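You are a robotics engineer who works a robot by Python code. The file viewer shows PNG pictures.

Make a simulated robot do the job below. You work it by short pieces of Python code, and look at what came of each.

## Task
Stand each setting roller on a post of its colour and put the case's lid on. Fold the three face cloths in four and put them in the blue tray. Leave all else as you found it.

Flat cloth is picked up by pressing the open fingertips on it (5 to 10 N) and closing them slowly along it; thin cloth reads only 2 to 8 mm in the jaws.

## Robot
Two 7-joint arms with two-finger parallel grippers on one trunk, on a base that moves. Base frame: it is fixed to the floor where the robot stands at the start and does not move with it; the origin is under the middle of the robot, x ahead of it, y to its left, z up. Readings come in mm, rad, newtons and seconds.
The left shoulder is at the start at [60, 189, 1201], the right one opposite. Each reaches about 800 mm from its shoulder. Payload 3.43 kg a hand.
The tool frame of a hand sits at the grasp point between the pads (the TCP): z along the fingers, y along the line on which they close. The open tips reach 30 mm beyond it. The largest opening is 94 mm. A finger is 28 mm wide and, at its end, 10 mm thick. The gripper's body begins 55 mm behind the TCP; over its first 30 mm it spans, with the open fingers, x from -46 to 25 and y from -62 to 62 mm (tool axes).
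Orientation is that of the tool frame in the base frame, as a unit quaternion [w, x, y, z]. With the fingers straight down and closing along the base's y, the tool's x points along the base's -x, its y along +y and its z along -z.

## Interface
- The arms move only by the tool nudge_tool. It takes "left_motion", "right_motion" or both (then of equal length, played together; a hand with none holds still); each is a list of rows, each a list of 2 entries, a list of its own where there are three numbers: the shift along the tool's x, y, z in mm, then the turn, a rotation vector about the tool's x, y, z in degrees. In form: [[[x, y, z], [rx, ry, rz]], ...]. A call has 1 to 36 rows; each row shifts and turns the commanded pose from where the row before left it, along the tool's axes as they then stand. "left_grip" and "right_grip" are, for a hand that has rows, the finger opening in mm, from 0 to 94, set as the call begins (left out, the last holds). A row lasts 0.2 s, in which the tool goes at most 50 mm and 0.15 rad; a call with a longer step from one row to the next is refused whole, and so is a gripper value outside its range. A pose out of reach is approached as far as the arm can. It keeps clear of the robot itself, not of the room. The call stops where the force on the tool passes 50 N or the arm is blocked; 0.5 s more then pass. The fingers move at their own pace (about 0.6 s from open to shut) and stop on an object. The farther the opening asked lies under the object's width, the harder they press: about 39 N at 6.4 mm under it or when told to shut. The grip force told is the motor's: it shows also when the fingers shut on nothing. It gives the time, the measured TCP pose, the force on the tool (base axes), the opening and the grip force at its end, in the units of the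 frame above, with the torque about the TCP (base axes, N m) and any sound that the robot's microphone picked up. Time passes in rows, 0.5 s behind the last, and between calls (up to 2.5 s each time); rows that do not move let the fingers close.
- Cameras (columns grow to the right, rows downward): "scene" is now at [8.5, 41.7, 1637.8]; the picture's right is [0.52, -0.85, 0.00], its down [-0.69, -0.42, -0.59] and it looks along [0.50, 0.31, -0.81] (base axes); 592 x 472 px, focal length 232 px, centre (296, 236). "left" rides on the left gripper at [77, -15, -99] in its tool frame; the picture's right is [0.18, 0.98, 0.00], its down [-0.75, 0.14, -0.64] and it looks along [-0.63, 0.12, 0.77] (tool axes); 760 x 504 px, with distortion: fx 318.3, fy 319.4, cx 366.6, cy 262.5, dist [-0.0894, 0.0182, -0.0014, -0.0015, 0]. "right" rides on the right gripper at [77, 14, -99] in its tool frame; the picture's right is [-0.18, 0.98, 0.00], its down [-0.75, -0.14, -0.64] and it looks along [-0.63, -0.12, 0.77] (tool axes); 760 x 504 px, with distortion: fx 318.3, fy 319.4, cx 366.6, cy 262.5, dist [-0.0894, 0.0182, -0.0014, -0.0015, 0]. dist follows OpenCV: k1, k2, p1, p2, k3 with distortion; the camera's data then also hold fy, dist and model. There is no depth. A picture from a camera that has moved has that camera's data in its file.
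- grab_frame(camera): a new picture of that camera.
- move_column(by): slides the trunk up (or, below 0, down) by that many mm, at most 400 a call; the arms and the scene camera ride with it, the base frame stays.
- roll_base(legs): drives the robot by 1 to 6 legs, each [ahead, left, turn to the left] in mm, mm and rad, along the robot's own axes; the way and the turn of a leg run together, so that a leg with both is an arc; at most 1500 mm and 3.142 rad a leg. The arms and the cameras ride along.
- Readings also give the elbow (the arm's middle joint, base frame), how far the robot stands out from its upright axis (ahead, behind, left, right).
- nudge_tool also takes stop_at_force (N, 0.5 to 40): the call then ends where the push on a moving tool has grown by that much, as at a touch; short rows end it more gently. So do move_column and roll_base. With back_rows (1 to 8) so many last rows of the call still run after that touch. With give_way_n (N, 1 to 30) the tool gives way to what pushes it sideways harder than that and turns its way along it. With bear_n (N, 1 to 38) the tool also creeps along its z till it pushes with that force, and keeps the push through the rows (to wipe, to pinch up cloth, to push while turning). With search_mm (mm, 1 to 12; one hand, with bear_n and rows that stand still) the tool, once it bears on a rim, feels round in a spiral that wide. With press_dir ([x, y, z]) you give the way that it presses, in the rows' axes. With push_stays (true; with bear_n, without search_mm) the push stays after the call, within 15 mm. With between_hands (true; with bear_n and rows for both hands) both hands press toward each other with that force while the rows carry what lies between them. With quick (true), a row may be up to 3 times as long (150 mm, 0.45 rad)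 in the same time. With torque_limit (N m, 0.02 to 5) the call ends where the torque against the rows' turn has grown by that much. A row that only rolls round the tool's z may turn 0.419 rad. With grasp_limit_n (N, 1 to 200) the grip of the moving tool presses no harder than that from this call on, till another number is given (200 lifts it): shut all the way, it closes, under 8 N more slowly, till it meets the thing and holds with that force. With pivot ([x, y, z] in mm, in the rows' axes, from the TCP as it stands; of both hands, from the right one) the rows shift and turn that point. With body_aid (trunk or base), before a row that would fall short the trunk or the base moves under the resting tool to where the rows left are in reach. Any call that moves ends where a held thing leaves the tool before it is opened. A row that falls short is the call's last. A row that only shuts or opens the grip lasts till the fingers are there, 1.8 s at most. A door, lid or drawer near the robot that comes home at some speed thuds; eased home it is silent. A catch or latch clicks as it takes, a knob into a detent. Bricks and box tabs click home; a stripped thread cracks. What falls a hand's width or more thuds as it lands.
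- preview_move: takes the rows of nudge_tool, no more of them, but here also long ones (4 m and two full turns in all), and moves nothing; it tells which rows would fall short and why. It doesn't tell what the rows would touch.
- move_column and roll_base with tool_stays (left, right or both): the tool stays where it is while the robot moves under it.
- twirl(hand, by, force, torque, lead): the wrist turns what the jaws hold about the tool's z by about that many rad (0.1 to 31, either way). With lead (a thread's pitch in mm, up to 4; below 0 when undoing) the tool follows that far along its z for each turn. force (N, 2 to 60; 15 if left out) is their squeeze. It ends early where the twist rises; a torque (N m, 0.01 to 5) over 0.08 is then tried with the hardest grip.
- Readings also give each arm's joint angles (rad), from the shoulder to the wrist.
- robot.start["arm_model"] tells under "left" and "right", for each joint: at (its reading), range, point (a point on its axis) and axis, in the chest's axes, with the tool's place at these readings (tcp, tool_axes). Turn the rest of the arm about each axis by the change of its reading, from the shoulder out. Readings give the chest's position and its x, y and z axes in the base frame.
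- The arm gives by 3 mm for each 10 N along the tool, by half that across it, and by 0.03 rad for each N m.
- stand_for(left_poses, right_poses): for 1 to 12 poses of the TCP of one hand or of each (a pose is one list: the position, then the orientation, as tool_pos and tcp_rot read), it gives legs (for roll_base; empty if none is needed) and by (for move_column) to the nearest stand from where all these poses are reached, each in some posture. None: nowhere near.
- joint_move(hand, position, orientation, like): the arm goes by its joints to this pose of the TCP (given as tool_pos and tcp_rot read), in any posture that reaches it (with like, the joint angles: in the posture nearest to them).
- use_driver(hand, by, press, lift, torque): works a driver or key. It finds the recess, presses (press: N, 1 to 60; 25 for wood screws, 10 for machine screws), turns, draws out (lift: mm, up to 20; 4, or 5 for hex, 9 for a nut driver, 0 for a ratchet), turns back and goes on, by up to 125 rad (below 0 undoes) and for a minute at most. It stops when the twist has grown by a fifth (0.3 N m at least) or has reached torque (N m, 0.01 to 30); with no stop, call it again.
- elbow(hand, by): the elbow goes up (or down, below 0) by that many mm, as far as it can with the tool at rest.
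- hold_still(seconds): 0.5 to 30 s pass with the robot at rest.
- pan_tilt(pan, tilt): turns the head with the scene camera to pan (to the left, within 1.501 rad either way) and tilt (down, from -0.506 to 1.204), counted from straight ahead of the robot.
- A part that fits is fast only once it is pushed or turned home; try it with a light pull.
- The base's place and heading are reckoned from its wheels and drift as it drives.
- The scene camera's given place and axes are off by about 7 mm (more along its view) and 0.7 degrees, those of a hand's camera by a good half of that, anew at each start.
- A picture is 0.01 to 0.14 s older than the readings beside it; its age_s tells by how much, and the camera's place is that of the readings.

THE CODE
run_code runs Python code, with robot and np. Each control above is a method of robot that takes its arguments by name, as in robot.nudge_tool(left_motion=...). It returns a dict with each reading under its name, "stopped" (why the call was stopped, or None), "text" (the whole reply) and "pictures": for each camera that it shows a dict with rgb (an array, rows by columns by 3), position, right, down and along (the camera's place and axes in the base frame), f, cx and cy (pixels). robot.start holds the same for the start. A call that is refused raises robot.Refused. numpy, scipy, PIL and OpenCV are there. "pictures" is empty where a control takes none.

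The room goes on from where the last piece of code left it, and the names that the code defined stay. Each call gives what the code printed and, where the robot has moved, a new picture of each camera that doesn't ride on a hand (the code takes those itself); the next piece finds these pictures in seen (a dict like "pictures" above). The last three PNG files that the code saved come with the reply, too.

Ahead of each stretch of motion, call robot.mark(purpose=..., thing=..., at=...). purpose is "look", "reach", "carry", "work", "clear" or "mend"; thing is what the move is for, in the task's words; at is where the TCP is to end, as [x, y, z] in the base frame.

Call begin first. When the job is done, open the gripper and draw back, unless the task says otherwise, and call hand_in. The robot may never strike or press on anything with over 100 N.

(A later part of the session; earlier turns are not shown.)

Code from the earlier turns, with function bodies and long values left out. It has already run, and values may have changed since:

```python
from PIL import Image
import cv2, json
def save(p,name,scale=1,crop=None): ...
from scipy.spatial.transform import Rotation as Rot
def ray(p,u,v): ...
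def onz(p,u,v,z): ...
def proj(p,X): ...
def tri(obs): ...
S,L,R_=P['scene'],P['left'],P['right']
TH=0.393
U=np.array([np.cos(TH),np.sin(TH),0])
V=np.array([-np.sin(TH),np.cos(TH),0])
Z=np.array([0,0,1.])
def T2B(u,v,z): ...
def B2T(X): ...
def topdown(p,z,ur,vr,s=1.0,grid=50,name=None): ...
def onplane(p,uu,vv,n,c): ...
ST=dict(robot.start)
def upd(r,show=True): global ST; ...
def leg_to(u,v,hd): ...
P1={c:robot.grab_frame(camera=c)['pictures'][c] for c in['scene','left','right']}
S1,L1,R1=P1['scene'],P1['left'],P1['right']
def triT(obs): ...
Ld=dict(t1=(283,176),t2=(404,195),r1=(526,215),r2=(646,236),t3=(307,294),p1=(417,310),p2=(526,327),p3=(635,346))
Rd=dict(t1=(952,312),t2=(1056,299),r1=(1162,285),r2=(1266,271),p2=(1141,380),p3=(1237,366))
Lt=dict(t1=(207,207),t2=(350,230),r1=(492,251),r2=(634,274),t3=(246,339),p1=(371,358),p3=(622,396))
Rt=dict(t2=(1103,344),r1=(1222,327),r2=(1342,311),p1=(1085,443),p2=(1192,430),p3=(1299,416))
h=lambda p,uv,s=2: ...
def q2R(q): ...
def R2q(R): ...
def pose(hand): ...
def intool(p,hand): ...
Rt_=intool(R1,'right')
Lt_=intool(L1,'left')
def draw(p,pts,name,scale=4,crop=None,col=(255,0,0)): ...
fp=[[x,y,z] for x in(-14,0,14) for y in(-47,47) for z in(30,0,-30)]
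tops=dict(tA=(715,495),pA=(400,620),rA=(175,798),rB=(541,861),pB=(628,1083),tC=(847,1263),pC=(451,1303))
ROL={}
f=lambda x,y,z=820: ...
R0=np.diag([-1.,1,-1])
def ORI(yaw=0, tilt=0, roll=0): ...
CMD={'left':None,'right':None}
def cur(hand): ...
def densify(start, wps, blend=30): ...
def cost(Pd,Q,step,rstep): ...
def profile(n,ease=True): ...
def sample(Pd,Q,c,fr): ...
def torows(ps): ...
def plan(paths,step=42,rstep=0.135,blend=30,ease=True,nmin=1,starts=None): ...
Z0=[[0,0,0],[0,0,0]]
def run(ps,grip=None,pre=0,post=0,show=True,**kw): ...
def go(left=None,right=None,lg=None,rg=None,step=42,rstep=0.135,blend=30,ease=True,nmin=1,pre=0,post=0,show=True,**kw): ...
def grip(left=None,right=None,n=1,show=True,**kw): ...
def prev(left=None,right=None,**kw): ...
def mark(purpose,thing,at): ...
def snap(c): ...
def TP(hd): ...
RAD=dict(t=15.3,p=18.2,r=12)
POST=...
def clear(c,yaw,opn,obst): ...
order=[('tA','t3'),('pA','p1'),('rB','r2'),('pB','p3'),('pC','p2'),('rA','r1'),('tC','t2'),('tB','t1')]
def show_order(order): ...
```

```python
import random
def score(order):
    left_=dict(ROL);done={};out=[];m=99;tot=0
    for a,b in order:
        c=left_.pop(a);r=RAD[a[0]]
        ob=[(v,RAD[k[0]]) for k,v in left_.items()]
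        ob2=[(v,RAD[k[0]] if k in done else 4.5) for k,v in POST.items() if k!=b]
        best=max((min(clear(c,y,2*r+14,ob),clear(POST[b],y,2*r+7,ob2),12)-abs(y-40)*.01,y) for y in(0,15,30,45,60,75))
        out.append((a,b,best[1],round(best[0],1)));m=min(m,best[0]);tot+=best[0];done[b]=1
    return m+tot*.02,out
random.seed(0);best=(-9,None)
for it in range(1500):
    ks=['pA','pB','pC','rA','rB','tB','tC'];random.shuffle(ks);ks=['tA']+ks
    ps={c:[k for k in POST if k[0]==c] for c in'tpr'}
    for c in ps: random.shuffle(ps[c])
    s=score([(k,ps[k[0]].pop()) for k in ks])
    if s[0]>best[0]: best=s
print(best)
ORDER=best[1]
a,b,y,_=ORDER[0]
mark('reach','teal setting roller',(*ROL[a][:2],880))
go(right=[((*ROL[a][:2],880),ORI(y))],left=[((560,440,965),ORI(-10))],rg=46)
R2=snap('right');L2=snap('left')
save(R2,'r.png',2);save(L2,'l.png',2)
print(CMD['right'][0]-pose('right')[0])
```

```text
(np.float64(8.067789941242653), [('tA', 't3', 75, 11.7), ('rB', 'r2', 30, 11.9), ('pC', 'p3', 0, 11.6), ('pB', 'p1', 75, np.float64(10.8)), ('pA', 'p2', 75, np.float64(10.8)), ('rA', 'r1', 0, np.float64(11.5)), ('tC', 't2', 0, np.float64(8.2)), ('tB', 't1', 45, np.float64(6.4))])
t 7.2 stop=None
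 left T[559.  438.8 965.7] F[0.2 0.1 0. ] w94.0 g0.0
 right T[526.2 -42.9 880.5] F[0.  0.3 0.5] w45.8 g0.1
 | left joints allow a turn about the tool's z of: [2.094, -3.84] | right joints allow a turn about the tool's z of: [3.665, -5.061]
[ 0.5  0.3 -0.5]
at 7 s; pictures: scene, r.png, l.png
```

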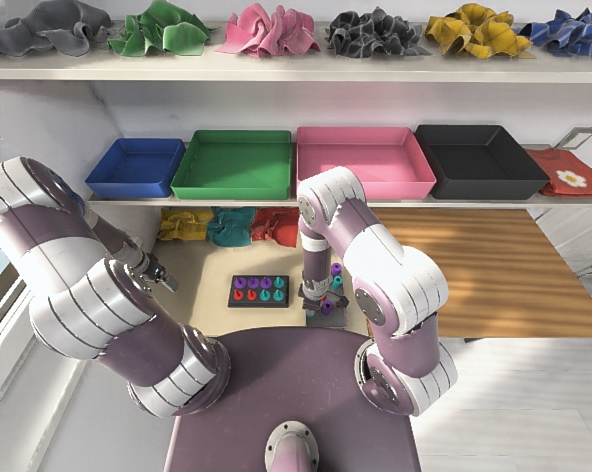

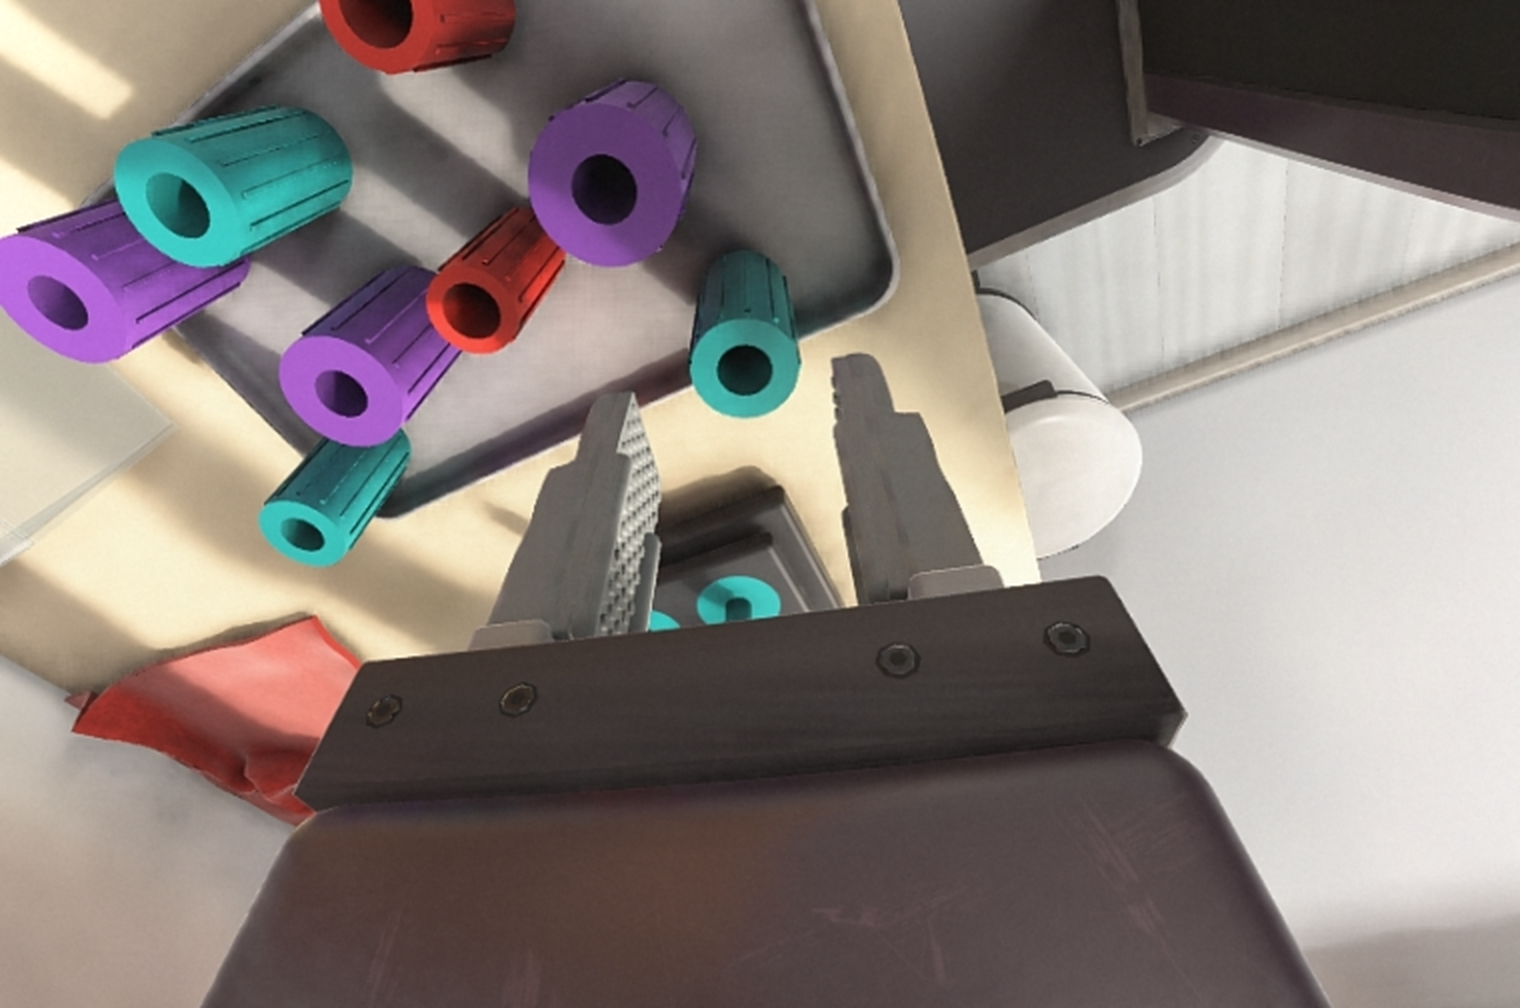

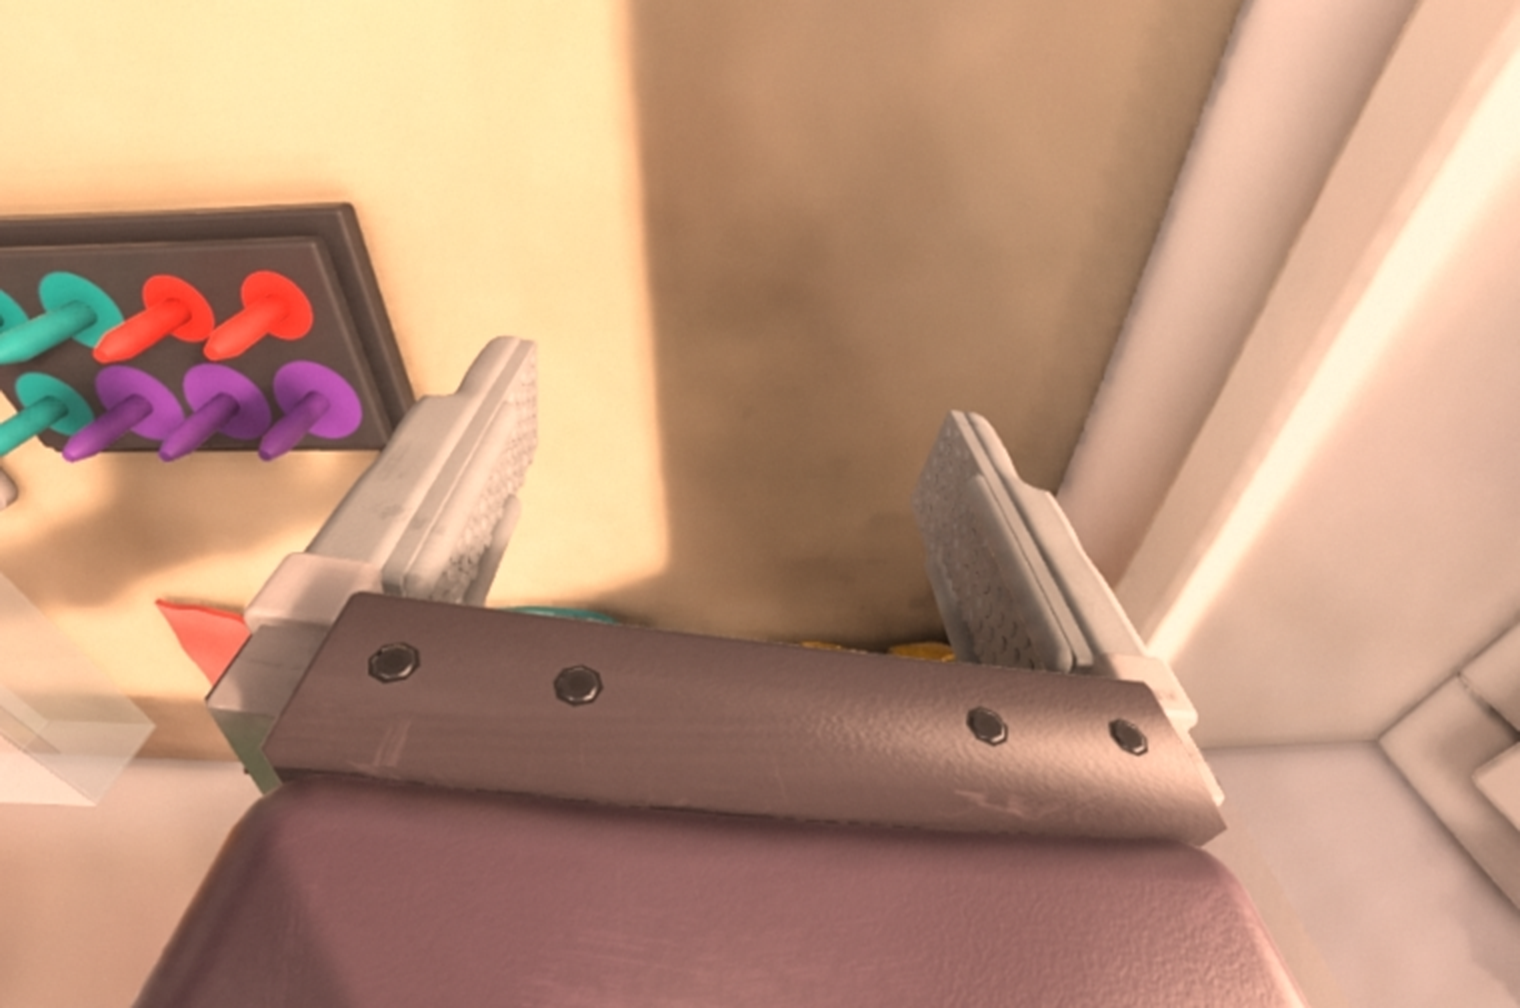

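```python
t2=dict(tA=(744,369),pA=(604,189),rB=(471,310),pB=(341,393),tC=(302,534),pC=(58,302),tB=(178,205),rA=(378,12))
for k,uv in t2.items():
    s=''
    if k in tops:
        x,y=tops[k]; s=triT([(R1,190+(x+.5)/5-.5,30+(y+.5)/5-.5),h(R2,uv)])
    print(k,s,B2T(onz(*h(R2,uv),820)))
print(B2T(onz(*h(R2,(738,600)),786)))
print(triT([h(R2,(314,616)),h(L2,(157,600)),h(L1,(286,533))]))
print(triT([h(R2,(177,426)),h(L1,(90,456)),h(R1,(681,594))]))
print('lid far-left bottom',triT([h(L2,(155,725)),h(L1,(208,670))]),'top',triT([h(L2,(95,805)),h(L1,(145,754))]))
print(ST['right_joint angles'],B2T(ST['left_elbow']),B2T(ST['right_elbow']),ST['chest position'])
```

```text
tA (array([524.4, -42.6, 822.6]), [1.6, 1.6]) [523.3 -41.7 820. ]
pA (array([534. , -97.5, 822.8]), [1.5, 1.5]) [533.1 -97.4 820. ]
rB (array([581.2, -88.6, 821.5]), [1.5, 1.5]) [580.3 -88.3 820. ]
pB (array([632.2, -86.9, 821.1]), [1.6, 1.6]) [631.  -86.5 820. ]
tC (array([689.1, -53.8, 820.2]), [1.5, 1.5]) [687.  -53.6 820. ]
pC (array([ 687.9, -145.3,  817.5]), [1.6, 1.6]) [ 682.6 -144.   820. ]
tB  [ 628.7 -143.5  820. ]
rA (array([ 555.9, -147.1,  824.5]), [1.2, 1.2]) [ 556.5 -148.   820. ]
[579.5  72.8 786. ]
(array([808.4,  13.4, 761.1]), [3.8, 2.9, 1.0])
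(array([769.2, -98.6, 758.5]), [3.8, 2.1, 1.7])
lid far-left bottom (array([977.8, -94.4, 763.5]), [1.4, 1.4]) top (array([978.7, -95.5, 840.3]), [2.0, 2.0])
[-0.538, 0.611, 0.579, 2.08, 0.0, -0.134, -0.777] [ 467.7  352.6 1414.8] [ 525.3  -44.5 1358.8] [224.3, 113.1, 1201.6]
at 7 s; pictures: none, as the robot has not moved
```

```python
ROL.update(tA=np.array([524.,-42.3,821]),pA=np.array([534.,-98,821]),rB=np.array([581.5,-89,821]),pB=np.array([632.2,-87.3,821]),tC=np.array([689.5,-54,821]),pC=np.array([686,-145,821]),tB=np.array([630.5,-144.3,821]),rA=np.array([557.5,-149,821]))
c=ROL['tA']
mark('reach','teal setting roller',(*c[:2],833))
go(right=[((*c[:2],833),None)],step=22)
grip(right=0,grasp_limit_n=20)
R3=snap('right')
p=POST['t3']+[-2,-1]
mark('carry','teal setting roller',(*p,858))
go(right=[((*c[:2],932),None),((*p,932),None),((*p,917),None)],blend=[25,14])
R4=snap('right');L4=snap('left')
save(R3,'r3.png',4,(270,110,470,330));save(R4,'r.png',5,(270,70,470,300));save(L4,'l.png',3,(0,100,300,400))
```

```text
t 8.3 stop=None
 left T[559.1 438.8 965.6] F[0.3 0.3 0. ] w94.0 g0.1
 right T[522.9 -42.8 833.6] F[0.1 0.1 0.1] w45.8 g0.0
 | right joints allow a turn about the tool's z of: [3.665, -5.061]
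t 9.3 stop=None
 left T[559.  438.8 965.7] F[0.1 0.3 0.1] w94.0 g0.1
 right T[523.  -42.4 833.8] F[ 0.2 -0.4  1.7] w30.4 g17.5
 | right joints allow a turn about the tool's z of: [3.665, -5.061]
t 11.3 stop=None
 left T[559.4 438.9 966.1] F[ 0.1 -0.1  0. ] w94.0 g0.0
 right T[632.   76.  917.3] F[ 0.3  0.2 -0.4] w30.4 g16.9
 | right joints allow a turn about the tool's z of: [3.665, -2.269]
at 11 s; pictures: scene, r3.png, r.png, l.png
```

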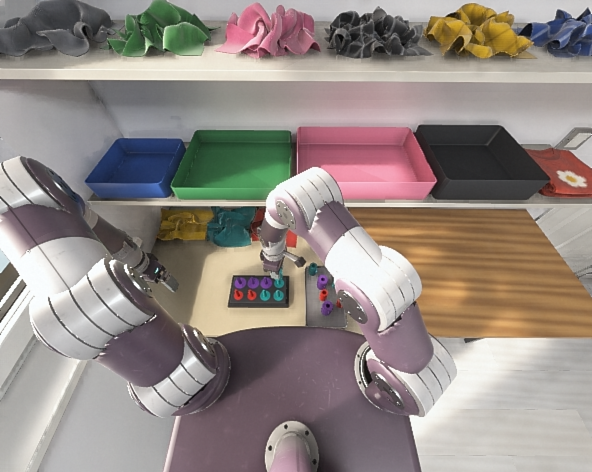

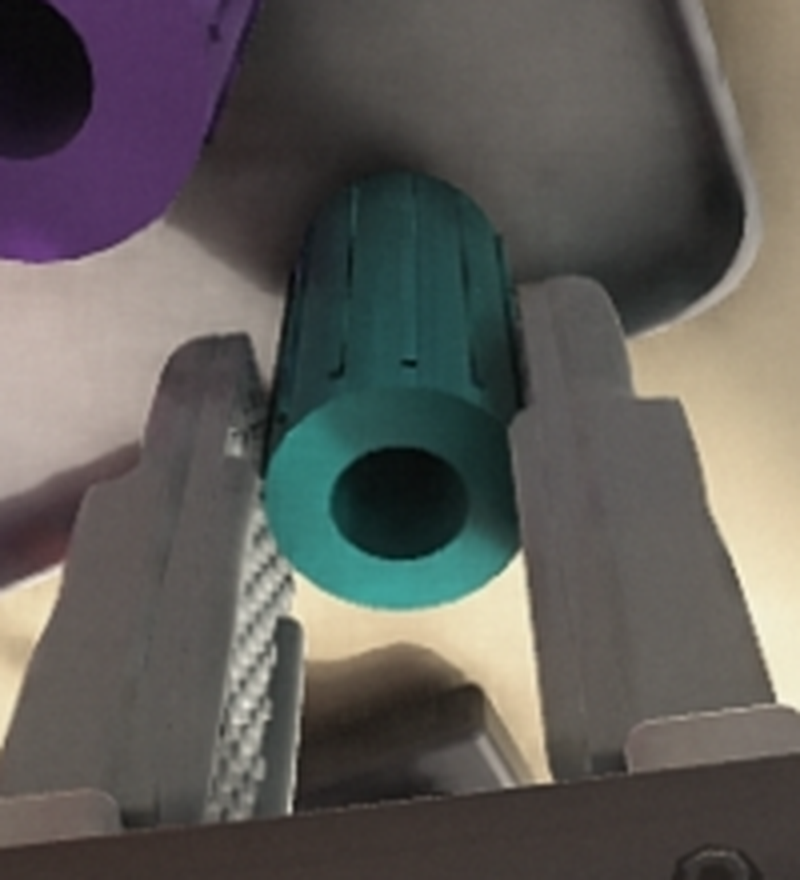

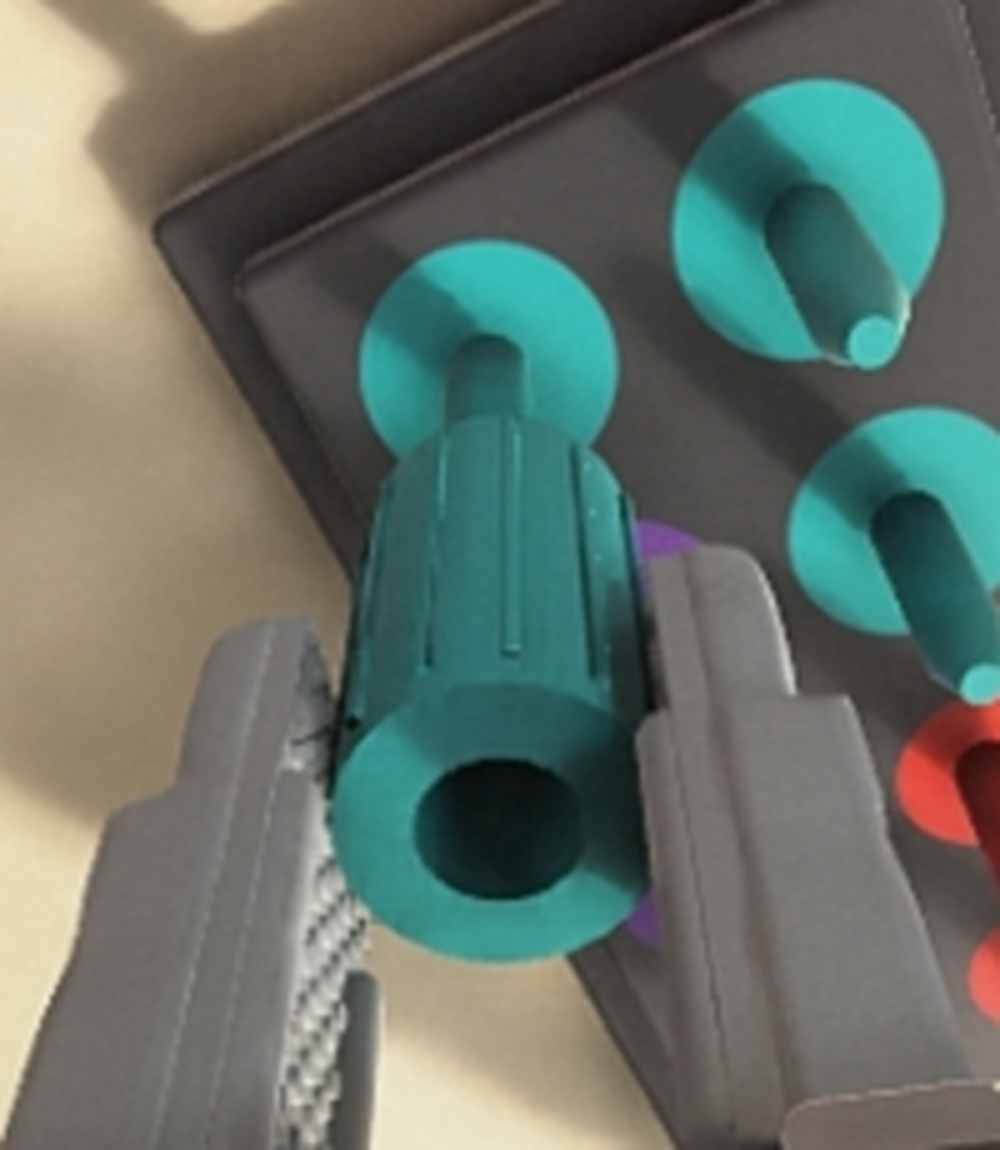

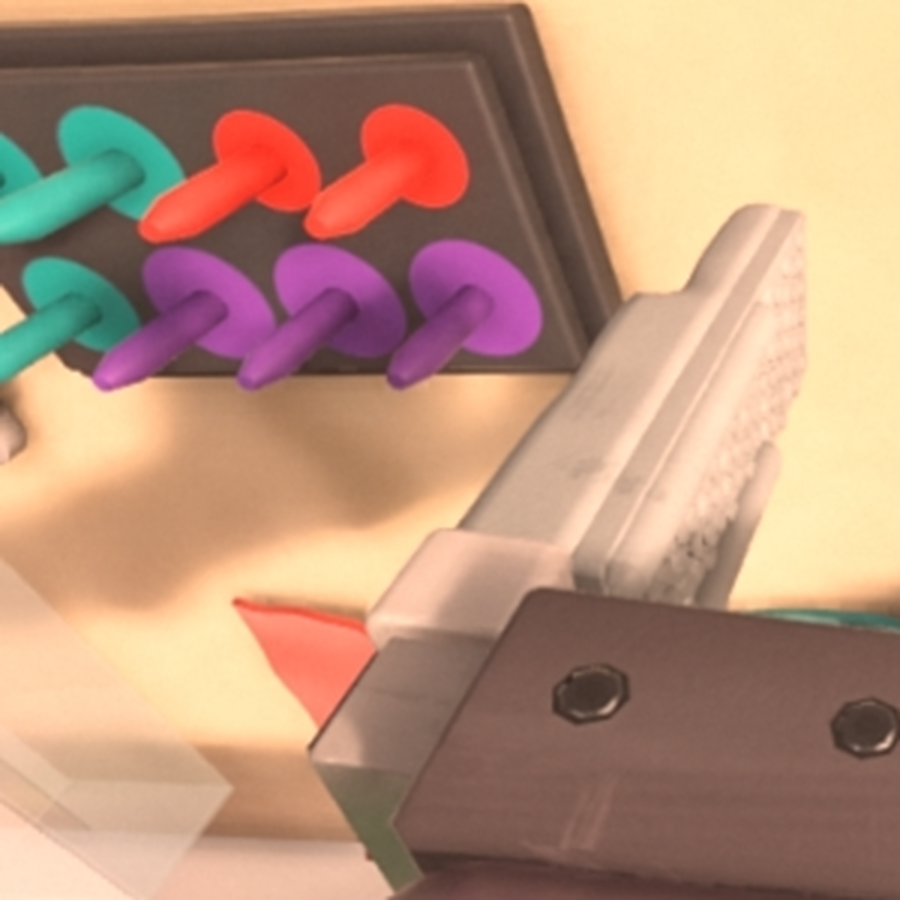

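```python
cr=lambda p,x,y,c=(270,70),s=5:(p,c[0]+(x+.5)/s-.5,c[1]+(y+.5)/s-.5)
for z in (783,786,789):
    a=B2T(onz(*cr(R4,489,364),z));b=B2T(onz(*cr(R4,808,222),z));print(z,a,b,np.linalg.norm(a-b))
for z in (831,834,837):
    a=B2T(onz(*cr(R4,872,342),z));b=B2T(onz(*cr(R4,984,683),z));print(z,a,b,np.linalg.norm(a-b))
for z in (902,905,908):
    print('top',B2T(onz(*cr(R4,498,828),z)),np.linalg.norm(onz(*cr(R4,332,828),z)-onz(*cr(R4,664,828),z)),'near bottom edge',B2T(onz(*cr(R4,500,415),z-60)))
def circ(c,r,n=40): return [T2B(c[0]+r*np.cos(a),c[1]+r*np.sin(a),c[2]) for a in np.linspace(0,2*np.pi,n,endpoint=False)]
t=TP('right');print(t)
pts=circ((t[0],t[1],t[2]-12.5),15)+circ((t[0],t[1],t[2]-72.5),15)+circ((t[0],t[1],786),17)
draw(R4,proj(R4,pts),'r.png',5,(270,70,470,300))
```

```text
783 [632.1  77.9 783. ] [582.8  78.8 783. ] 49.3370014984399
786 [631.7  76.9 786. ] [583.   77.9 786. ] 48.706630951185645
789 [631.2  76.  789. ] [583.2  77.  789. ] 48.07626040393139
831 [583.4  79.7 831. ] [583.3 129.9 831. ] 50.18375232747136
834 [583.6  78.5 834. ] [583.5 127.9 834. ] 49.37780341428927
837 [583.8  77.3 837. ] [583.7 125.9 837. ] 48.571854501107104
top [631.5  78.3 902. ] 29.371795215083893 near bottom edge [624.8  65.4 842. ]
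top [630.6  76.4 905. ] 28.610867877905612 near bottom edge [624.3  64.3 845. ]
top [629.8  74.5 908. ] 27.84994054072722 near bottom edge [623.8  63.3 848. ]
[632.   76.  917.3]
at 11 s; pictures: r.png
```

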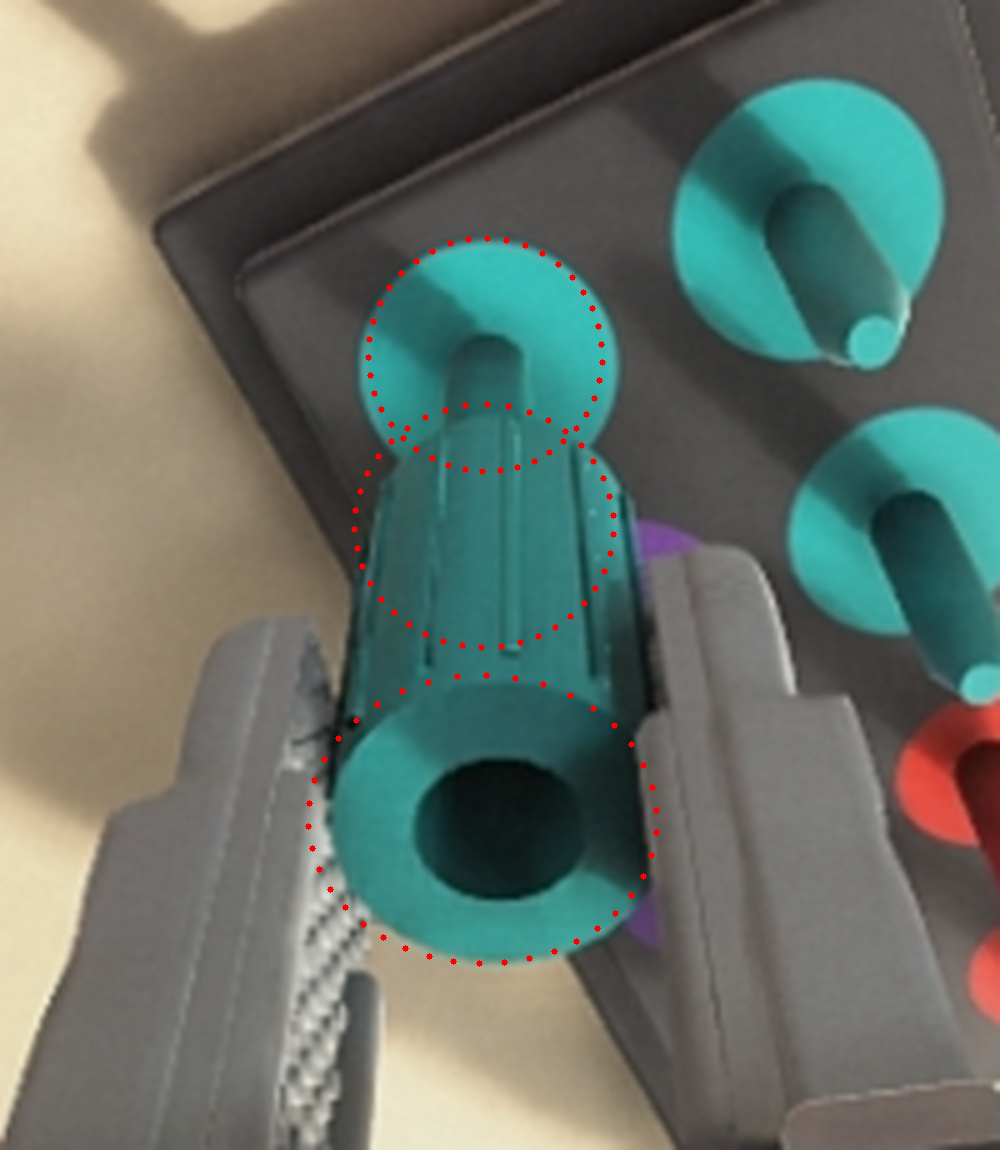

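```python
c=B2T(CMD['right'][0]);print(c)
r=go(right=[((c[0]+1,c[1]+.4,908),None),((c[0]+1,c[1]+.4,854),None)],step=8,blend=3,stop_at_force=4)
R5=snap('right');save(R5,'r.png',2)
```

```text
[632.5  77.  917. ]
t 14.8 stop=stopped in row 10 (right hand): the force on the tool changed by as much as was asked; the commanded pose now lies on the row's line, as far along as the tool got
 left T[559.4 439.1 965.9] F[0.1 0.1 0.2] w94.0 g0.1
 right T[632.9  77.  856.3] F[ 0.3  0.  -0.2] w30.4 g17.2
 | right joints allow a turn about the tool's z of: [3.665, -2.269] | stopped in row 10 (right hand): the force on the tool changed by as much as was asked; the commanded pose now lies on the row's line, as far along as the tool got
at 15 s; pictures: scene, r.png
```

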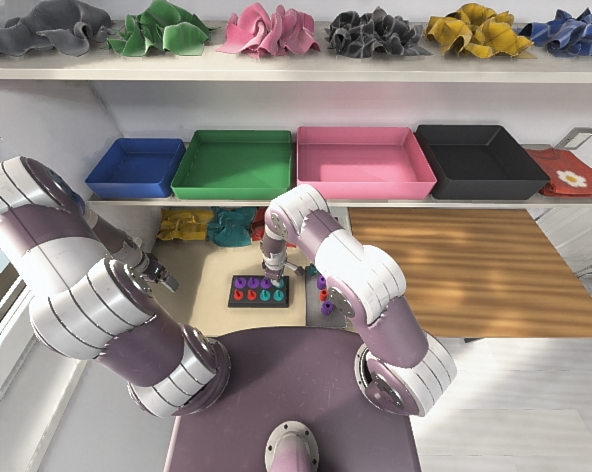

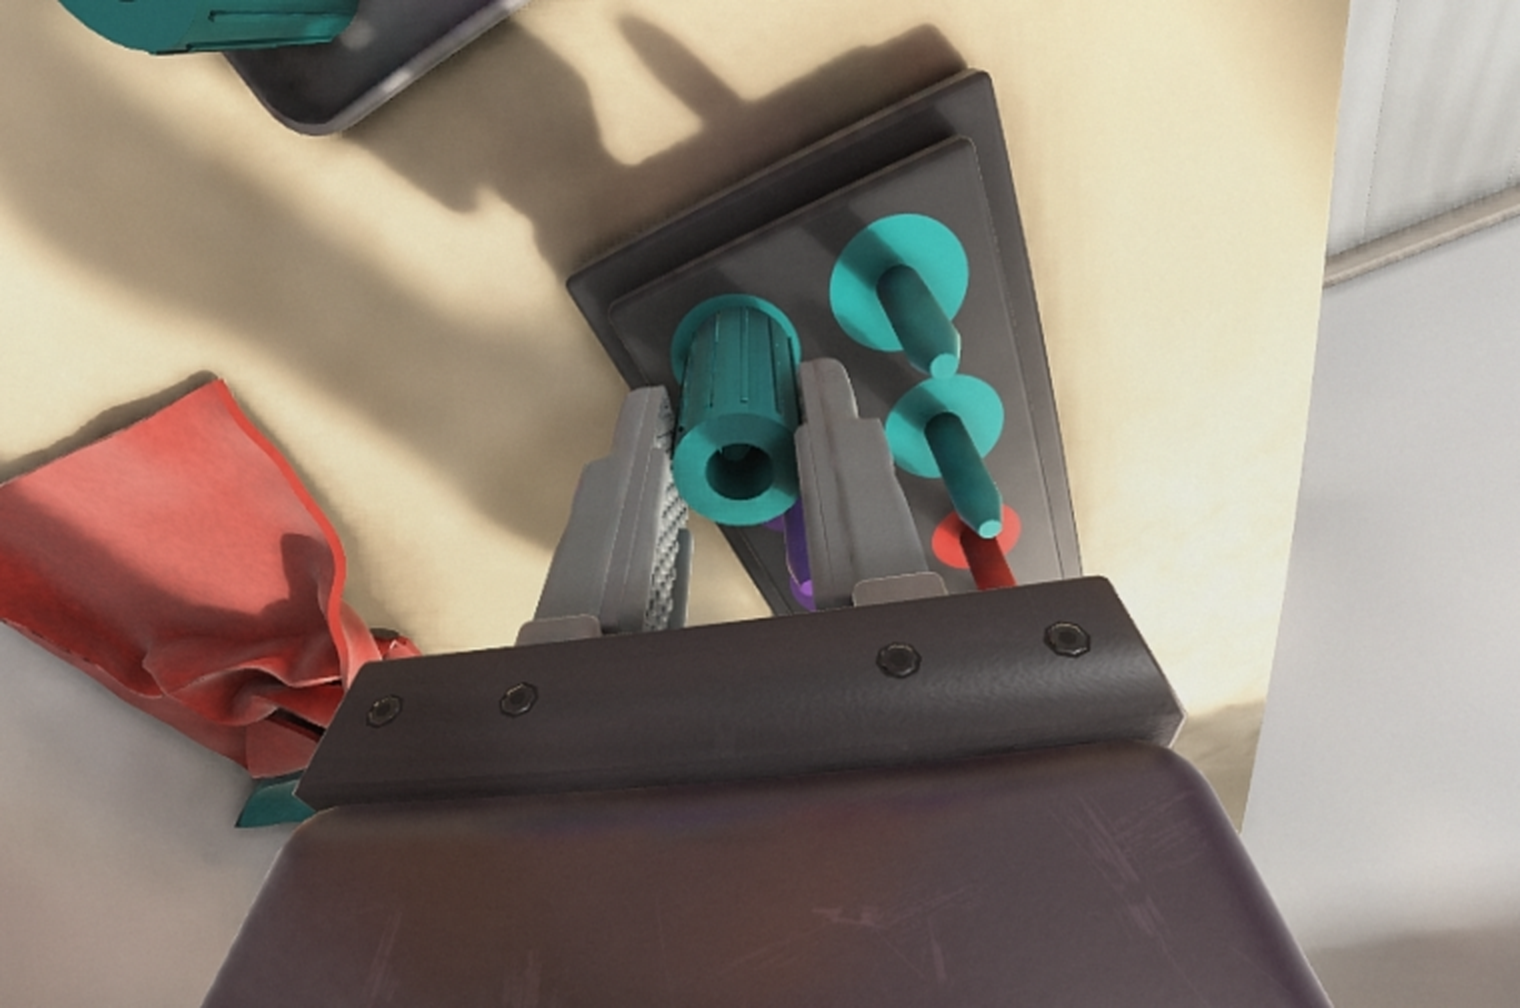

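```python
from scipy.ndimage import map_coordinates,gaussian_filter
def circfit(p,c,z,radii,rng=7,angs=None):
    im=gaussian_filter(np.asarray(p['rgb']).astype(float),(0.6,0.6,0))
    a=np.linspace(0,2*np.pi,48,endpoint=False) if angs is None else np.radians(angs)
    g=np.arange(-rng,rng+.01,.35);DU,DV=np.meshgrid(g,g,indexing='ij');tot=0
    for r in radii:
        vals=[]
        for rr in (r-.9,r+.9):
            uu=c[0]+DU.reshape(-1,1)+rr*np.cos(a);vv=c[1]+DV.reshape(-1,1)+rr*np.sin(a)
            px=proj(p,uu.reshape(-1,1)*U+vv.reshape(-1,1)*V+z*Z)
            vals.append(np.stack([map_coordinates(im[...,k],[px[:,1],px[:,0]],order=1,mode='nearest') for k in range(3)],-1).reshape(len(uu),len(a),3))
        tot=tot+np.sqrt(np.linalg.norm(vals[0]-vals[1],axis=2)).mean(1)
    i=np.argmax(tot);return np.array([c[0]+DU.ravel()[i],c[1]+DV.ravel()[i]]),round(float(tot[i]/len(radii)),1)
RAD=dict(t=14.7,p=17.7,r=11.7);DISC=dict(t=19,p=22,r=16)
NAME=dict(t='teal setting roller',p='purple setting roller',r='red setting roller')
print(circfit(R2,(524,-42),821,[7.2,14.7]),circfit(R4,(632,77),783,[19],angs=np.arange(75+80,75+281,6)),circfit(R4,(632,77),903,[7.2]))
def release_to(nxt,yaw,w):
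    t=TP('right');c=ROL[nxt]
    mark('clear',NAME[HELD],(t[0],t[1],895))
    grip(right=w+9,show=False)
    mark('reach',NAME[nxt[0]],(*c[:2],833))
    # rise first, with the narrow opening, then widen on the way
    ps=plan({'right':[((t[0],t[1],900),None),((c[0],c[1],900),ORI(yaw)),((c[0],c[1],878),None)]},blend=[18,18])
    wn=2*RAD[nxt[0]]+15
    if wn<=w+11: run(ps,{'right':max(wn,w+7)},show=False)
    else:
        run({'right':ps['right'][:3]},show=False);run({'right':ps['right'][2:]},{'right':wn},show=False)
    p=snap('right');e,s=circfit(p,c,821,[7.2,RAD[nxt[0]]]);print(nxt,'seen',e,s,'was',c,'tcp',TP('right'),ST['right_gripper_width'])
    draw(p,proj(p,circ((*e,821),7.2,20)+circ((*e,821),RAD[nxt[0]],20)),'pick.png',3,(220,60,520,330))
    return e
HELD='t'
e=release_to('rB',30,30.4)
```

```text
(array([523.3, -41.7]), 11.7) (array([632.7,  79.1]), 10.2) (array([631.3,  78. ]), 9.6)
rB seen [582.9 -89.4] 9.0 was [581.5 -89.  821. ] tcp [582.2 -88.8 877.7] 39.4
at 17 s; pictures: scene, pick.png
```

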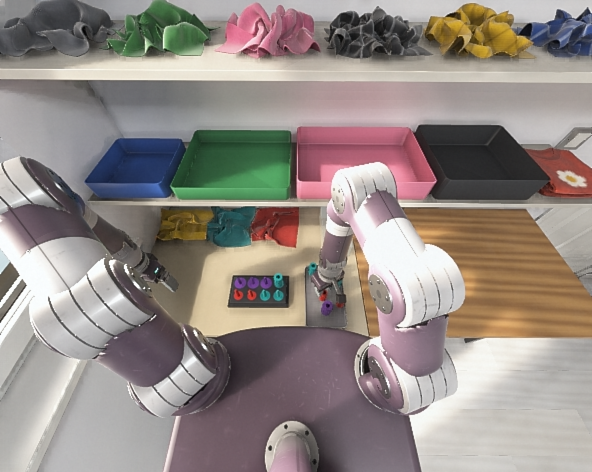

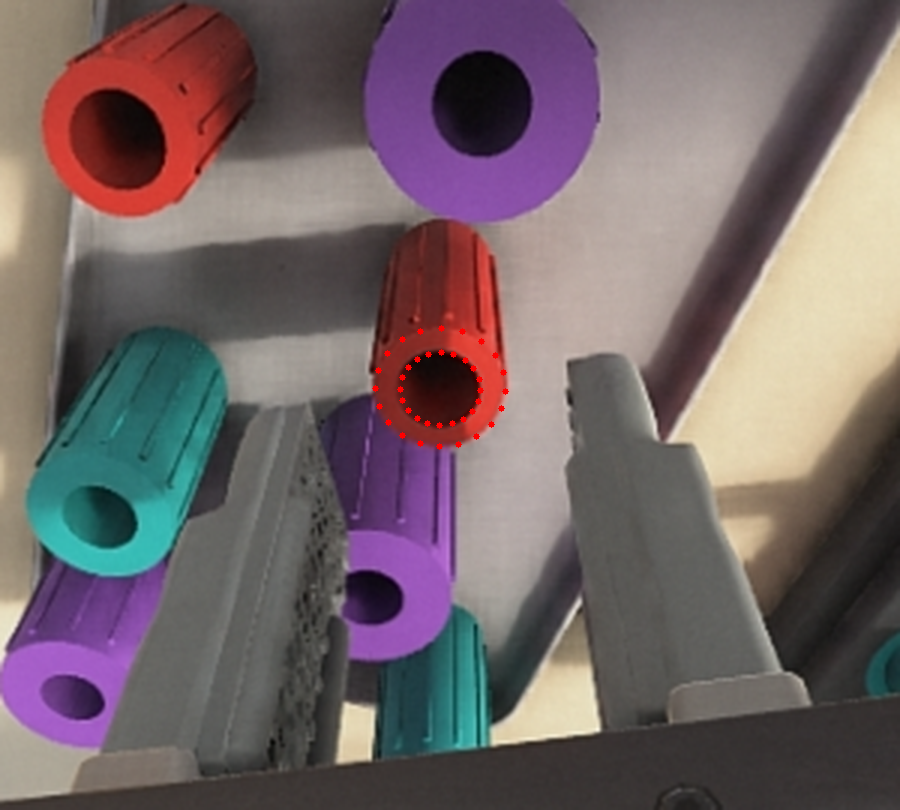

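```python
def pick_carry(k,e,post,yaw):
    global HELD,HW
    HELD=k[0];ey=np.array([-np.sin(np.radians(yaw)),np.cos(np.radians(yaw))])
    c=e-1.0*ey+(B2T(cur('right')[0])-TP('right'))[:2]
    mark('reach',NAME[HELD],(*c,833))
    go(right=[((*c,865),None),((*c,833),None)],step=22,blend=6,show=False)
    grip(right=0,grasp_limit_n=20,show=False);HW=ST['right_gripper_width'];zg=TP('right')[2]
    print('grip',HW,ST['right_grip_force'],ST['right_wrist_force'],TP('right'))
    assert abs(HW-2*RAD[HELD])<4
    p=POST[post]+[-.7,-.3]
    mark('carry',NAME[HELD],(*p,856))
    go(right=[((*c,935),None),((*p,935),None),((*p,915),None)],blend=[22,12],show=False)
    im=snap('right');t=TP('right');zt=t[2]-(zg-819.5)
    a,sa=circfit(im,t,zt,[7.2],rng=6);b,sb=circfit(im,POST[post],783,[DISC[HELD]],angs=np.arange(yaw+75,yaw+286,5),rng=6)
    print('tcp',t,'roller',a,sa,'post',b,sb,'d',b-a)
    draw(im,proj(im,circ((*a,zt),7.2,20)+circ((*a,zt-60),RAD[HELD],24)+circ((*b,783),DISC[HELD],24)),'post_%s.png'%post,4,(270,70,470,300))
    return b-a,zg
def lower(d,zg):
    c=B2T(cur('right')[0]);c[:2]+=d
    r=go(right=[((c[0],c[1],907),None),((c[0],c[1],zg+21.5),None)],step=10,blend=3,stop_at_force=4,show=False)
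    print('lowered',TP('right'),ST['right_wrist_force'],(r['stopped'] or '')[:40])
    assert TP('right')[2]<zg+26
d,zg=pick_carry('rB',e,'r2',30)
```

```text
grip 24.6 17.2 [-0.2, 0.2, 0.1] [582.1 -90.5 833.2]
tcp [584.9 227.3 915.1] roller [589.4 232.5] 8.0 post [586.4 229.2] 10.1 d [-3.1 -3.3]
at 22 s; pictures: scene, post_r2.png
```

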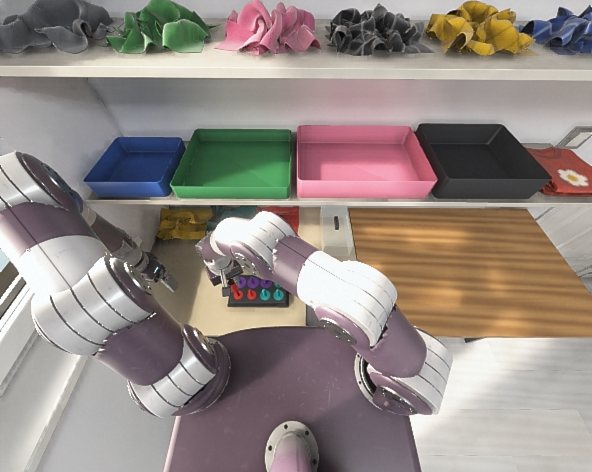

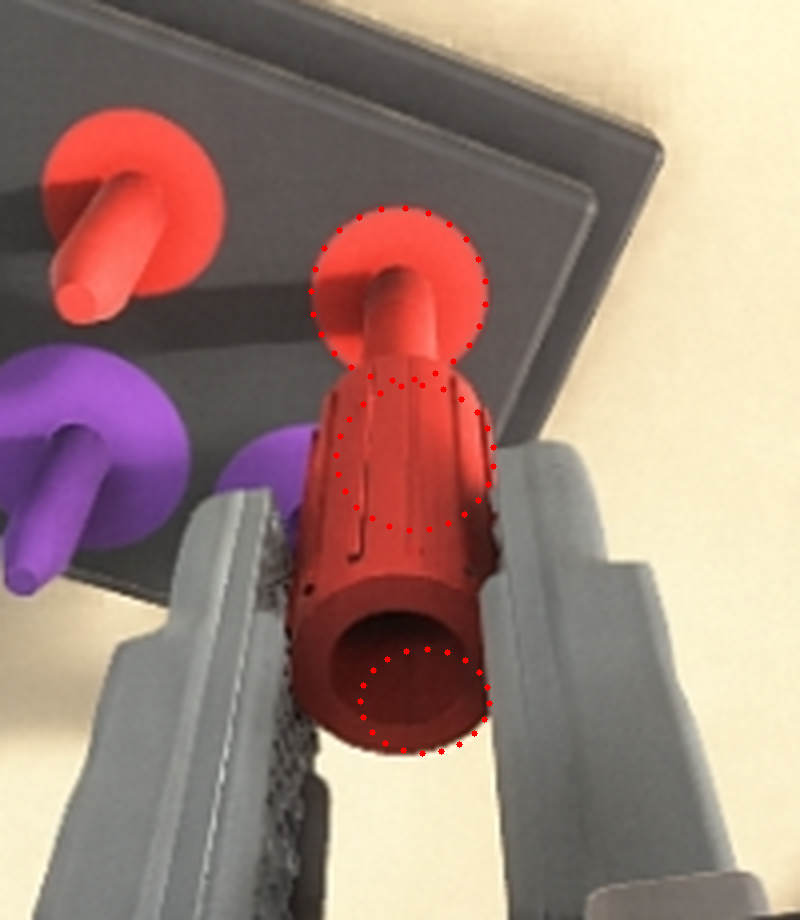

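```python
def align(post,yaw,zg):
    im=snap('right');t=TP('right');zt=t[2]-(zg-819.5)
    a,sa=circfit(im,t+[.5,.8,0],zt,[7.3,RAD[HELD]],rng=3.2);b,sb=circfit(im,POST[post],783,[DISC[HELD]],angs=np.arange(yaw+75,yaw+286,5),rng=5)
    print('tcp',t,'roller',a,sa,'post',b,sb,'d',b-a)
    draw(im,proj(im,circ((*a,zt),7.3,20)+circ((*a,zt-60),RAD[HELD],24)+circ((*b,783),DISC[HELD],24)),'post_%s.png'%post,3,(270,70,470,300))
    return b-a
def pick_carry(k,e,post,yaw):
    global HELD,HW
    HELD=k[0];ey=np.array([-np.sin(np.radians(yaw)),np.cos(np.radians(yaw))])
    c=e-1.0*ey+(B2T(cur('right')[0])-TP('right'))[:2]
    mark('reach',NAME[HELD],(*c,833))
    go(right=[((*c,865),None),((*c,833),None)],step=22,blend=6,show=False)
    grip(right=0,grasp_limit_n=20,show=False);HW=ST['right_gripper_width'];zg=TP('right')[2]
    print('grip',HW,ST['right_grip_force'],ST['right_wrist_force'],TP('right'))
    assert abs(HW-2*RAD[HELD])<4
    p=POST[post]+[-.3,0]
    mark('carry',NAME[HELD],(*p,856))
    go(right=[((*c,935),None),((*p,935),None),((*p,915),None)],blend=[22,12],show=False)
    return align(post,yaw,zg),zg
d=align('r2',30,zg)
```

```text
tcp [584.9 227.3 915.1] roller [586.4 228.1] 7.4 post [586.3 229.5] 9.9 d [-0.1  1.4]
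at 22 s; pictures: post_r2.png
```

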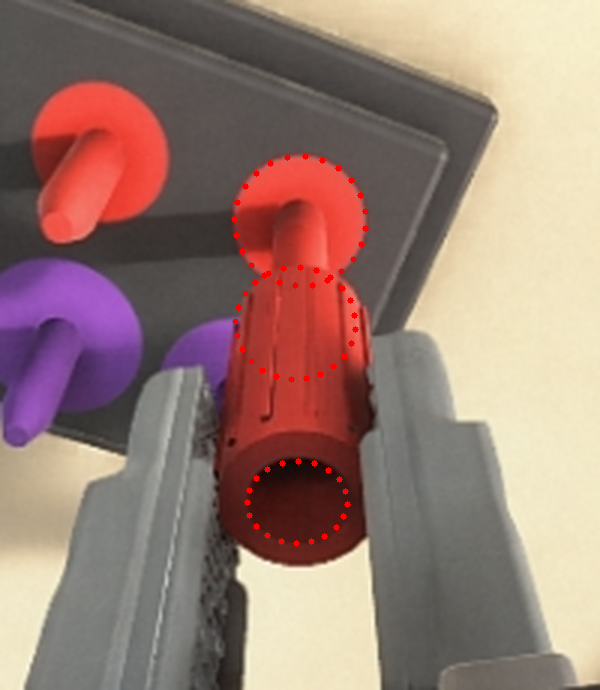

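```python
lower(d*0.7,zg)
prev(right=[((*TP('right')[:2],935),None),((634.5,227.5,935),ORI(10)),((634.5,227.5,855),None)])
e=release_to('pC',10,HW)
d,zg=pick_carry('pC',e,'p3',10)
```

```text
lowered [584.4 228.4 855.2] [0.1, 0.1, -0.2] 
every row is in reach
pC seen [ 688.1 -147.5] 10.5 was [ 686 -145  821] tcp [ 685.6 -144.9  877.7] 50.6
grip 37.1 18.2 [-0.1, 0.0, 0.1] [ 688.2 -148.8  833.1]
tcp [635.4 227.7 915.1] roller [637.6 228.1] 8.6 post [637.2 228.8] 9.5 d [-0.4  0.7]
at 34 s; pictures: scene, pick.png, post_p3.png
```

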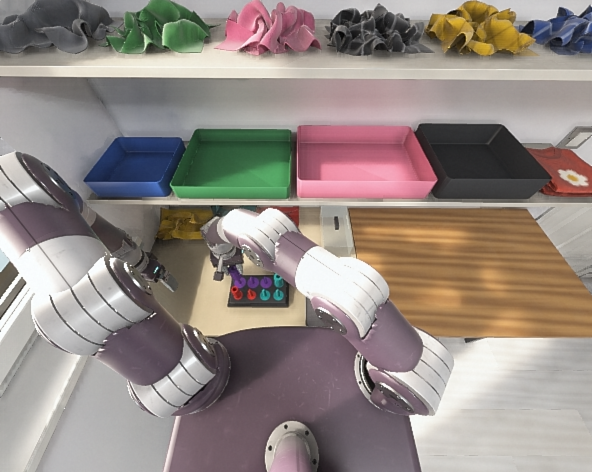

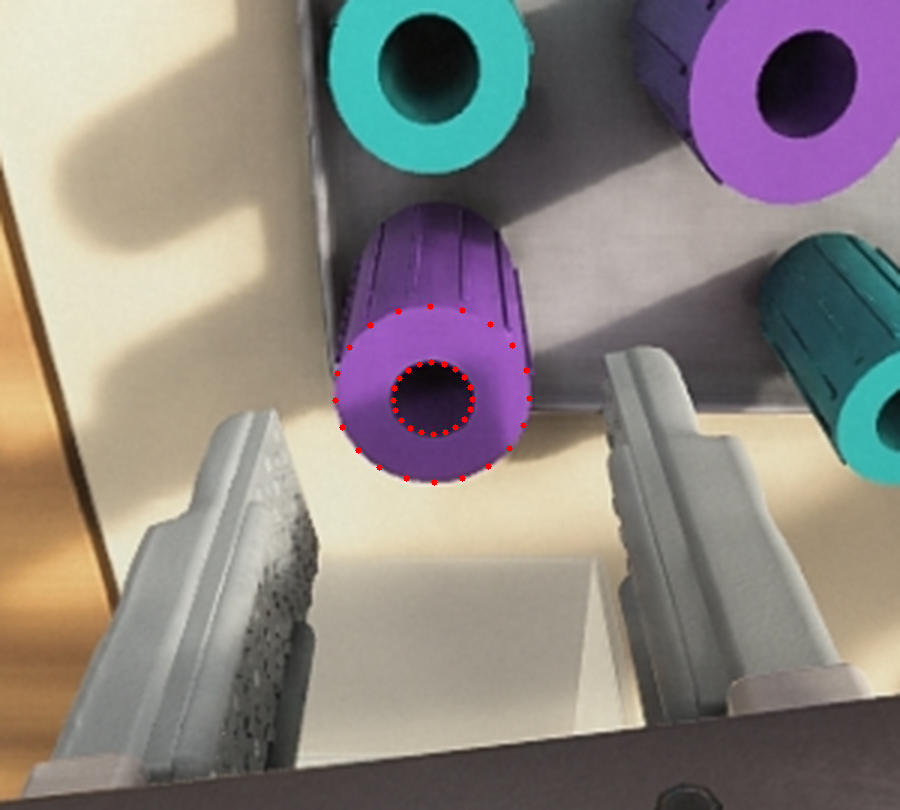

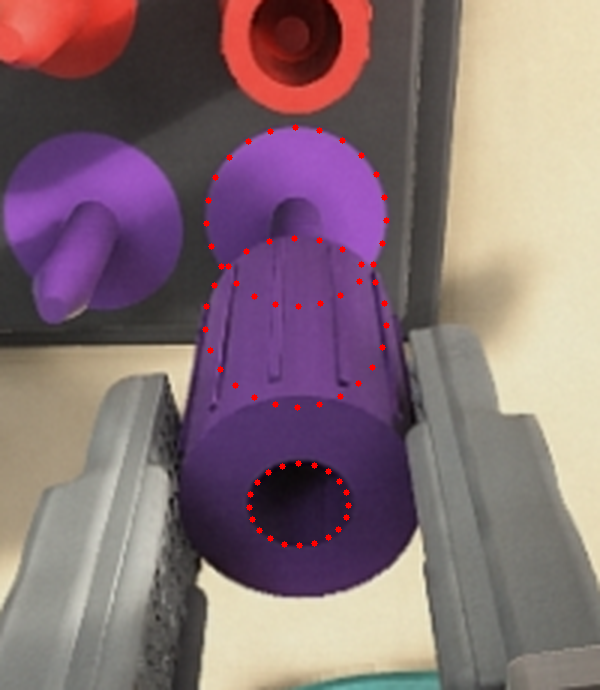

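```python
def lower(d,zg):
    assert np.linalg.norm(d)<3.5
    c=B2T(cur('right')[0]);c[:2]+=d
    r=go(right=[((c[0],c[1],907),None),((c[0],c[1],zg+21),None)],step=10,blend=3,stop_at_force=4,show=False)
    print('lowered',TP('right'),ST['right_wrist_force'],(r['stopped'] or '')[:40])
    assert TP('right')[2]<zg+26
lower(d*0.7,zg)
e=release_to('pB',75,HW)
d,zg=pick_carry('pB',e,'p1',75)
lower(d*0.7,zg)
e=release_to('pA',75,HW)
d,zg=pick_carry('pA',e,'p2',75)
```

```text
lowered [634.5 228.3 854.7] [-0.1, 0.1, 0.4] 
pB seen [632.6 -87.3] 10.6 was [632.2 -87.3 821. ] tcp [632.6 -86.9 877.7] 50.2
grip 36.2 17.3 [0.1, 0.2, 0.0] [632.7 -87.4 832.7]
tcp [634.1 128.1 914.9] roller [633.5 129.9] 9.3 post [633.  129.7] 8.9 d [-0.5 -0.2]
lowered [634.1 128.  854.6] [0.5, -0.1, 2.2] 
pA seen [533.3 -98.4] 10.0 was [534. -98. 821.] tcp [532.7 -97.3 878.3] 50.3
grip 37.0 18.3 [0.0, 0.0, 0.1] [534.9 -99.2 833.2]
tcp [634.6 178.2 914.6] roller [634.  179.7] 9.0 post [633.4 179.9] 6.9 d [-0.7  0.3]
at 56 s; pictures: scene, post_p1.png, pick.png, post_p2.png
```

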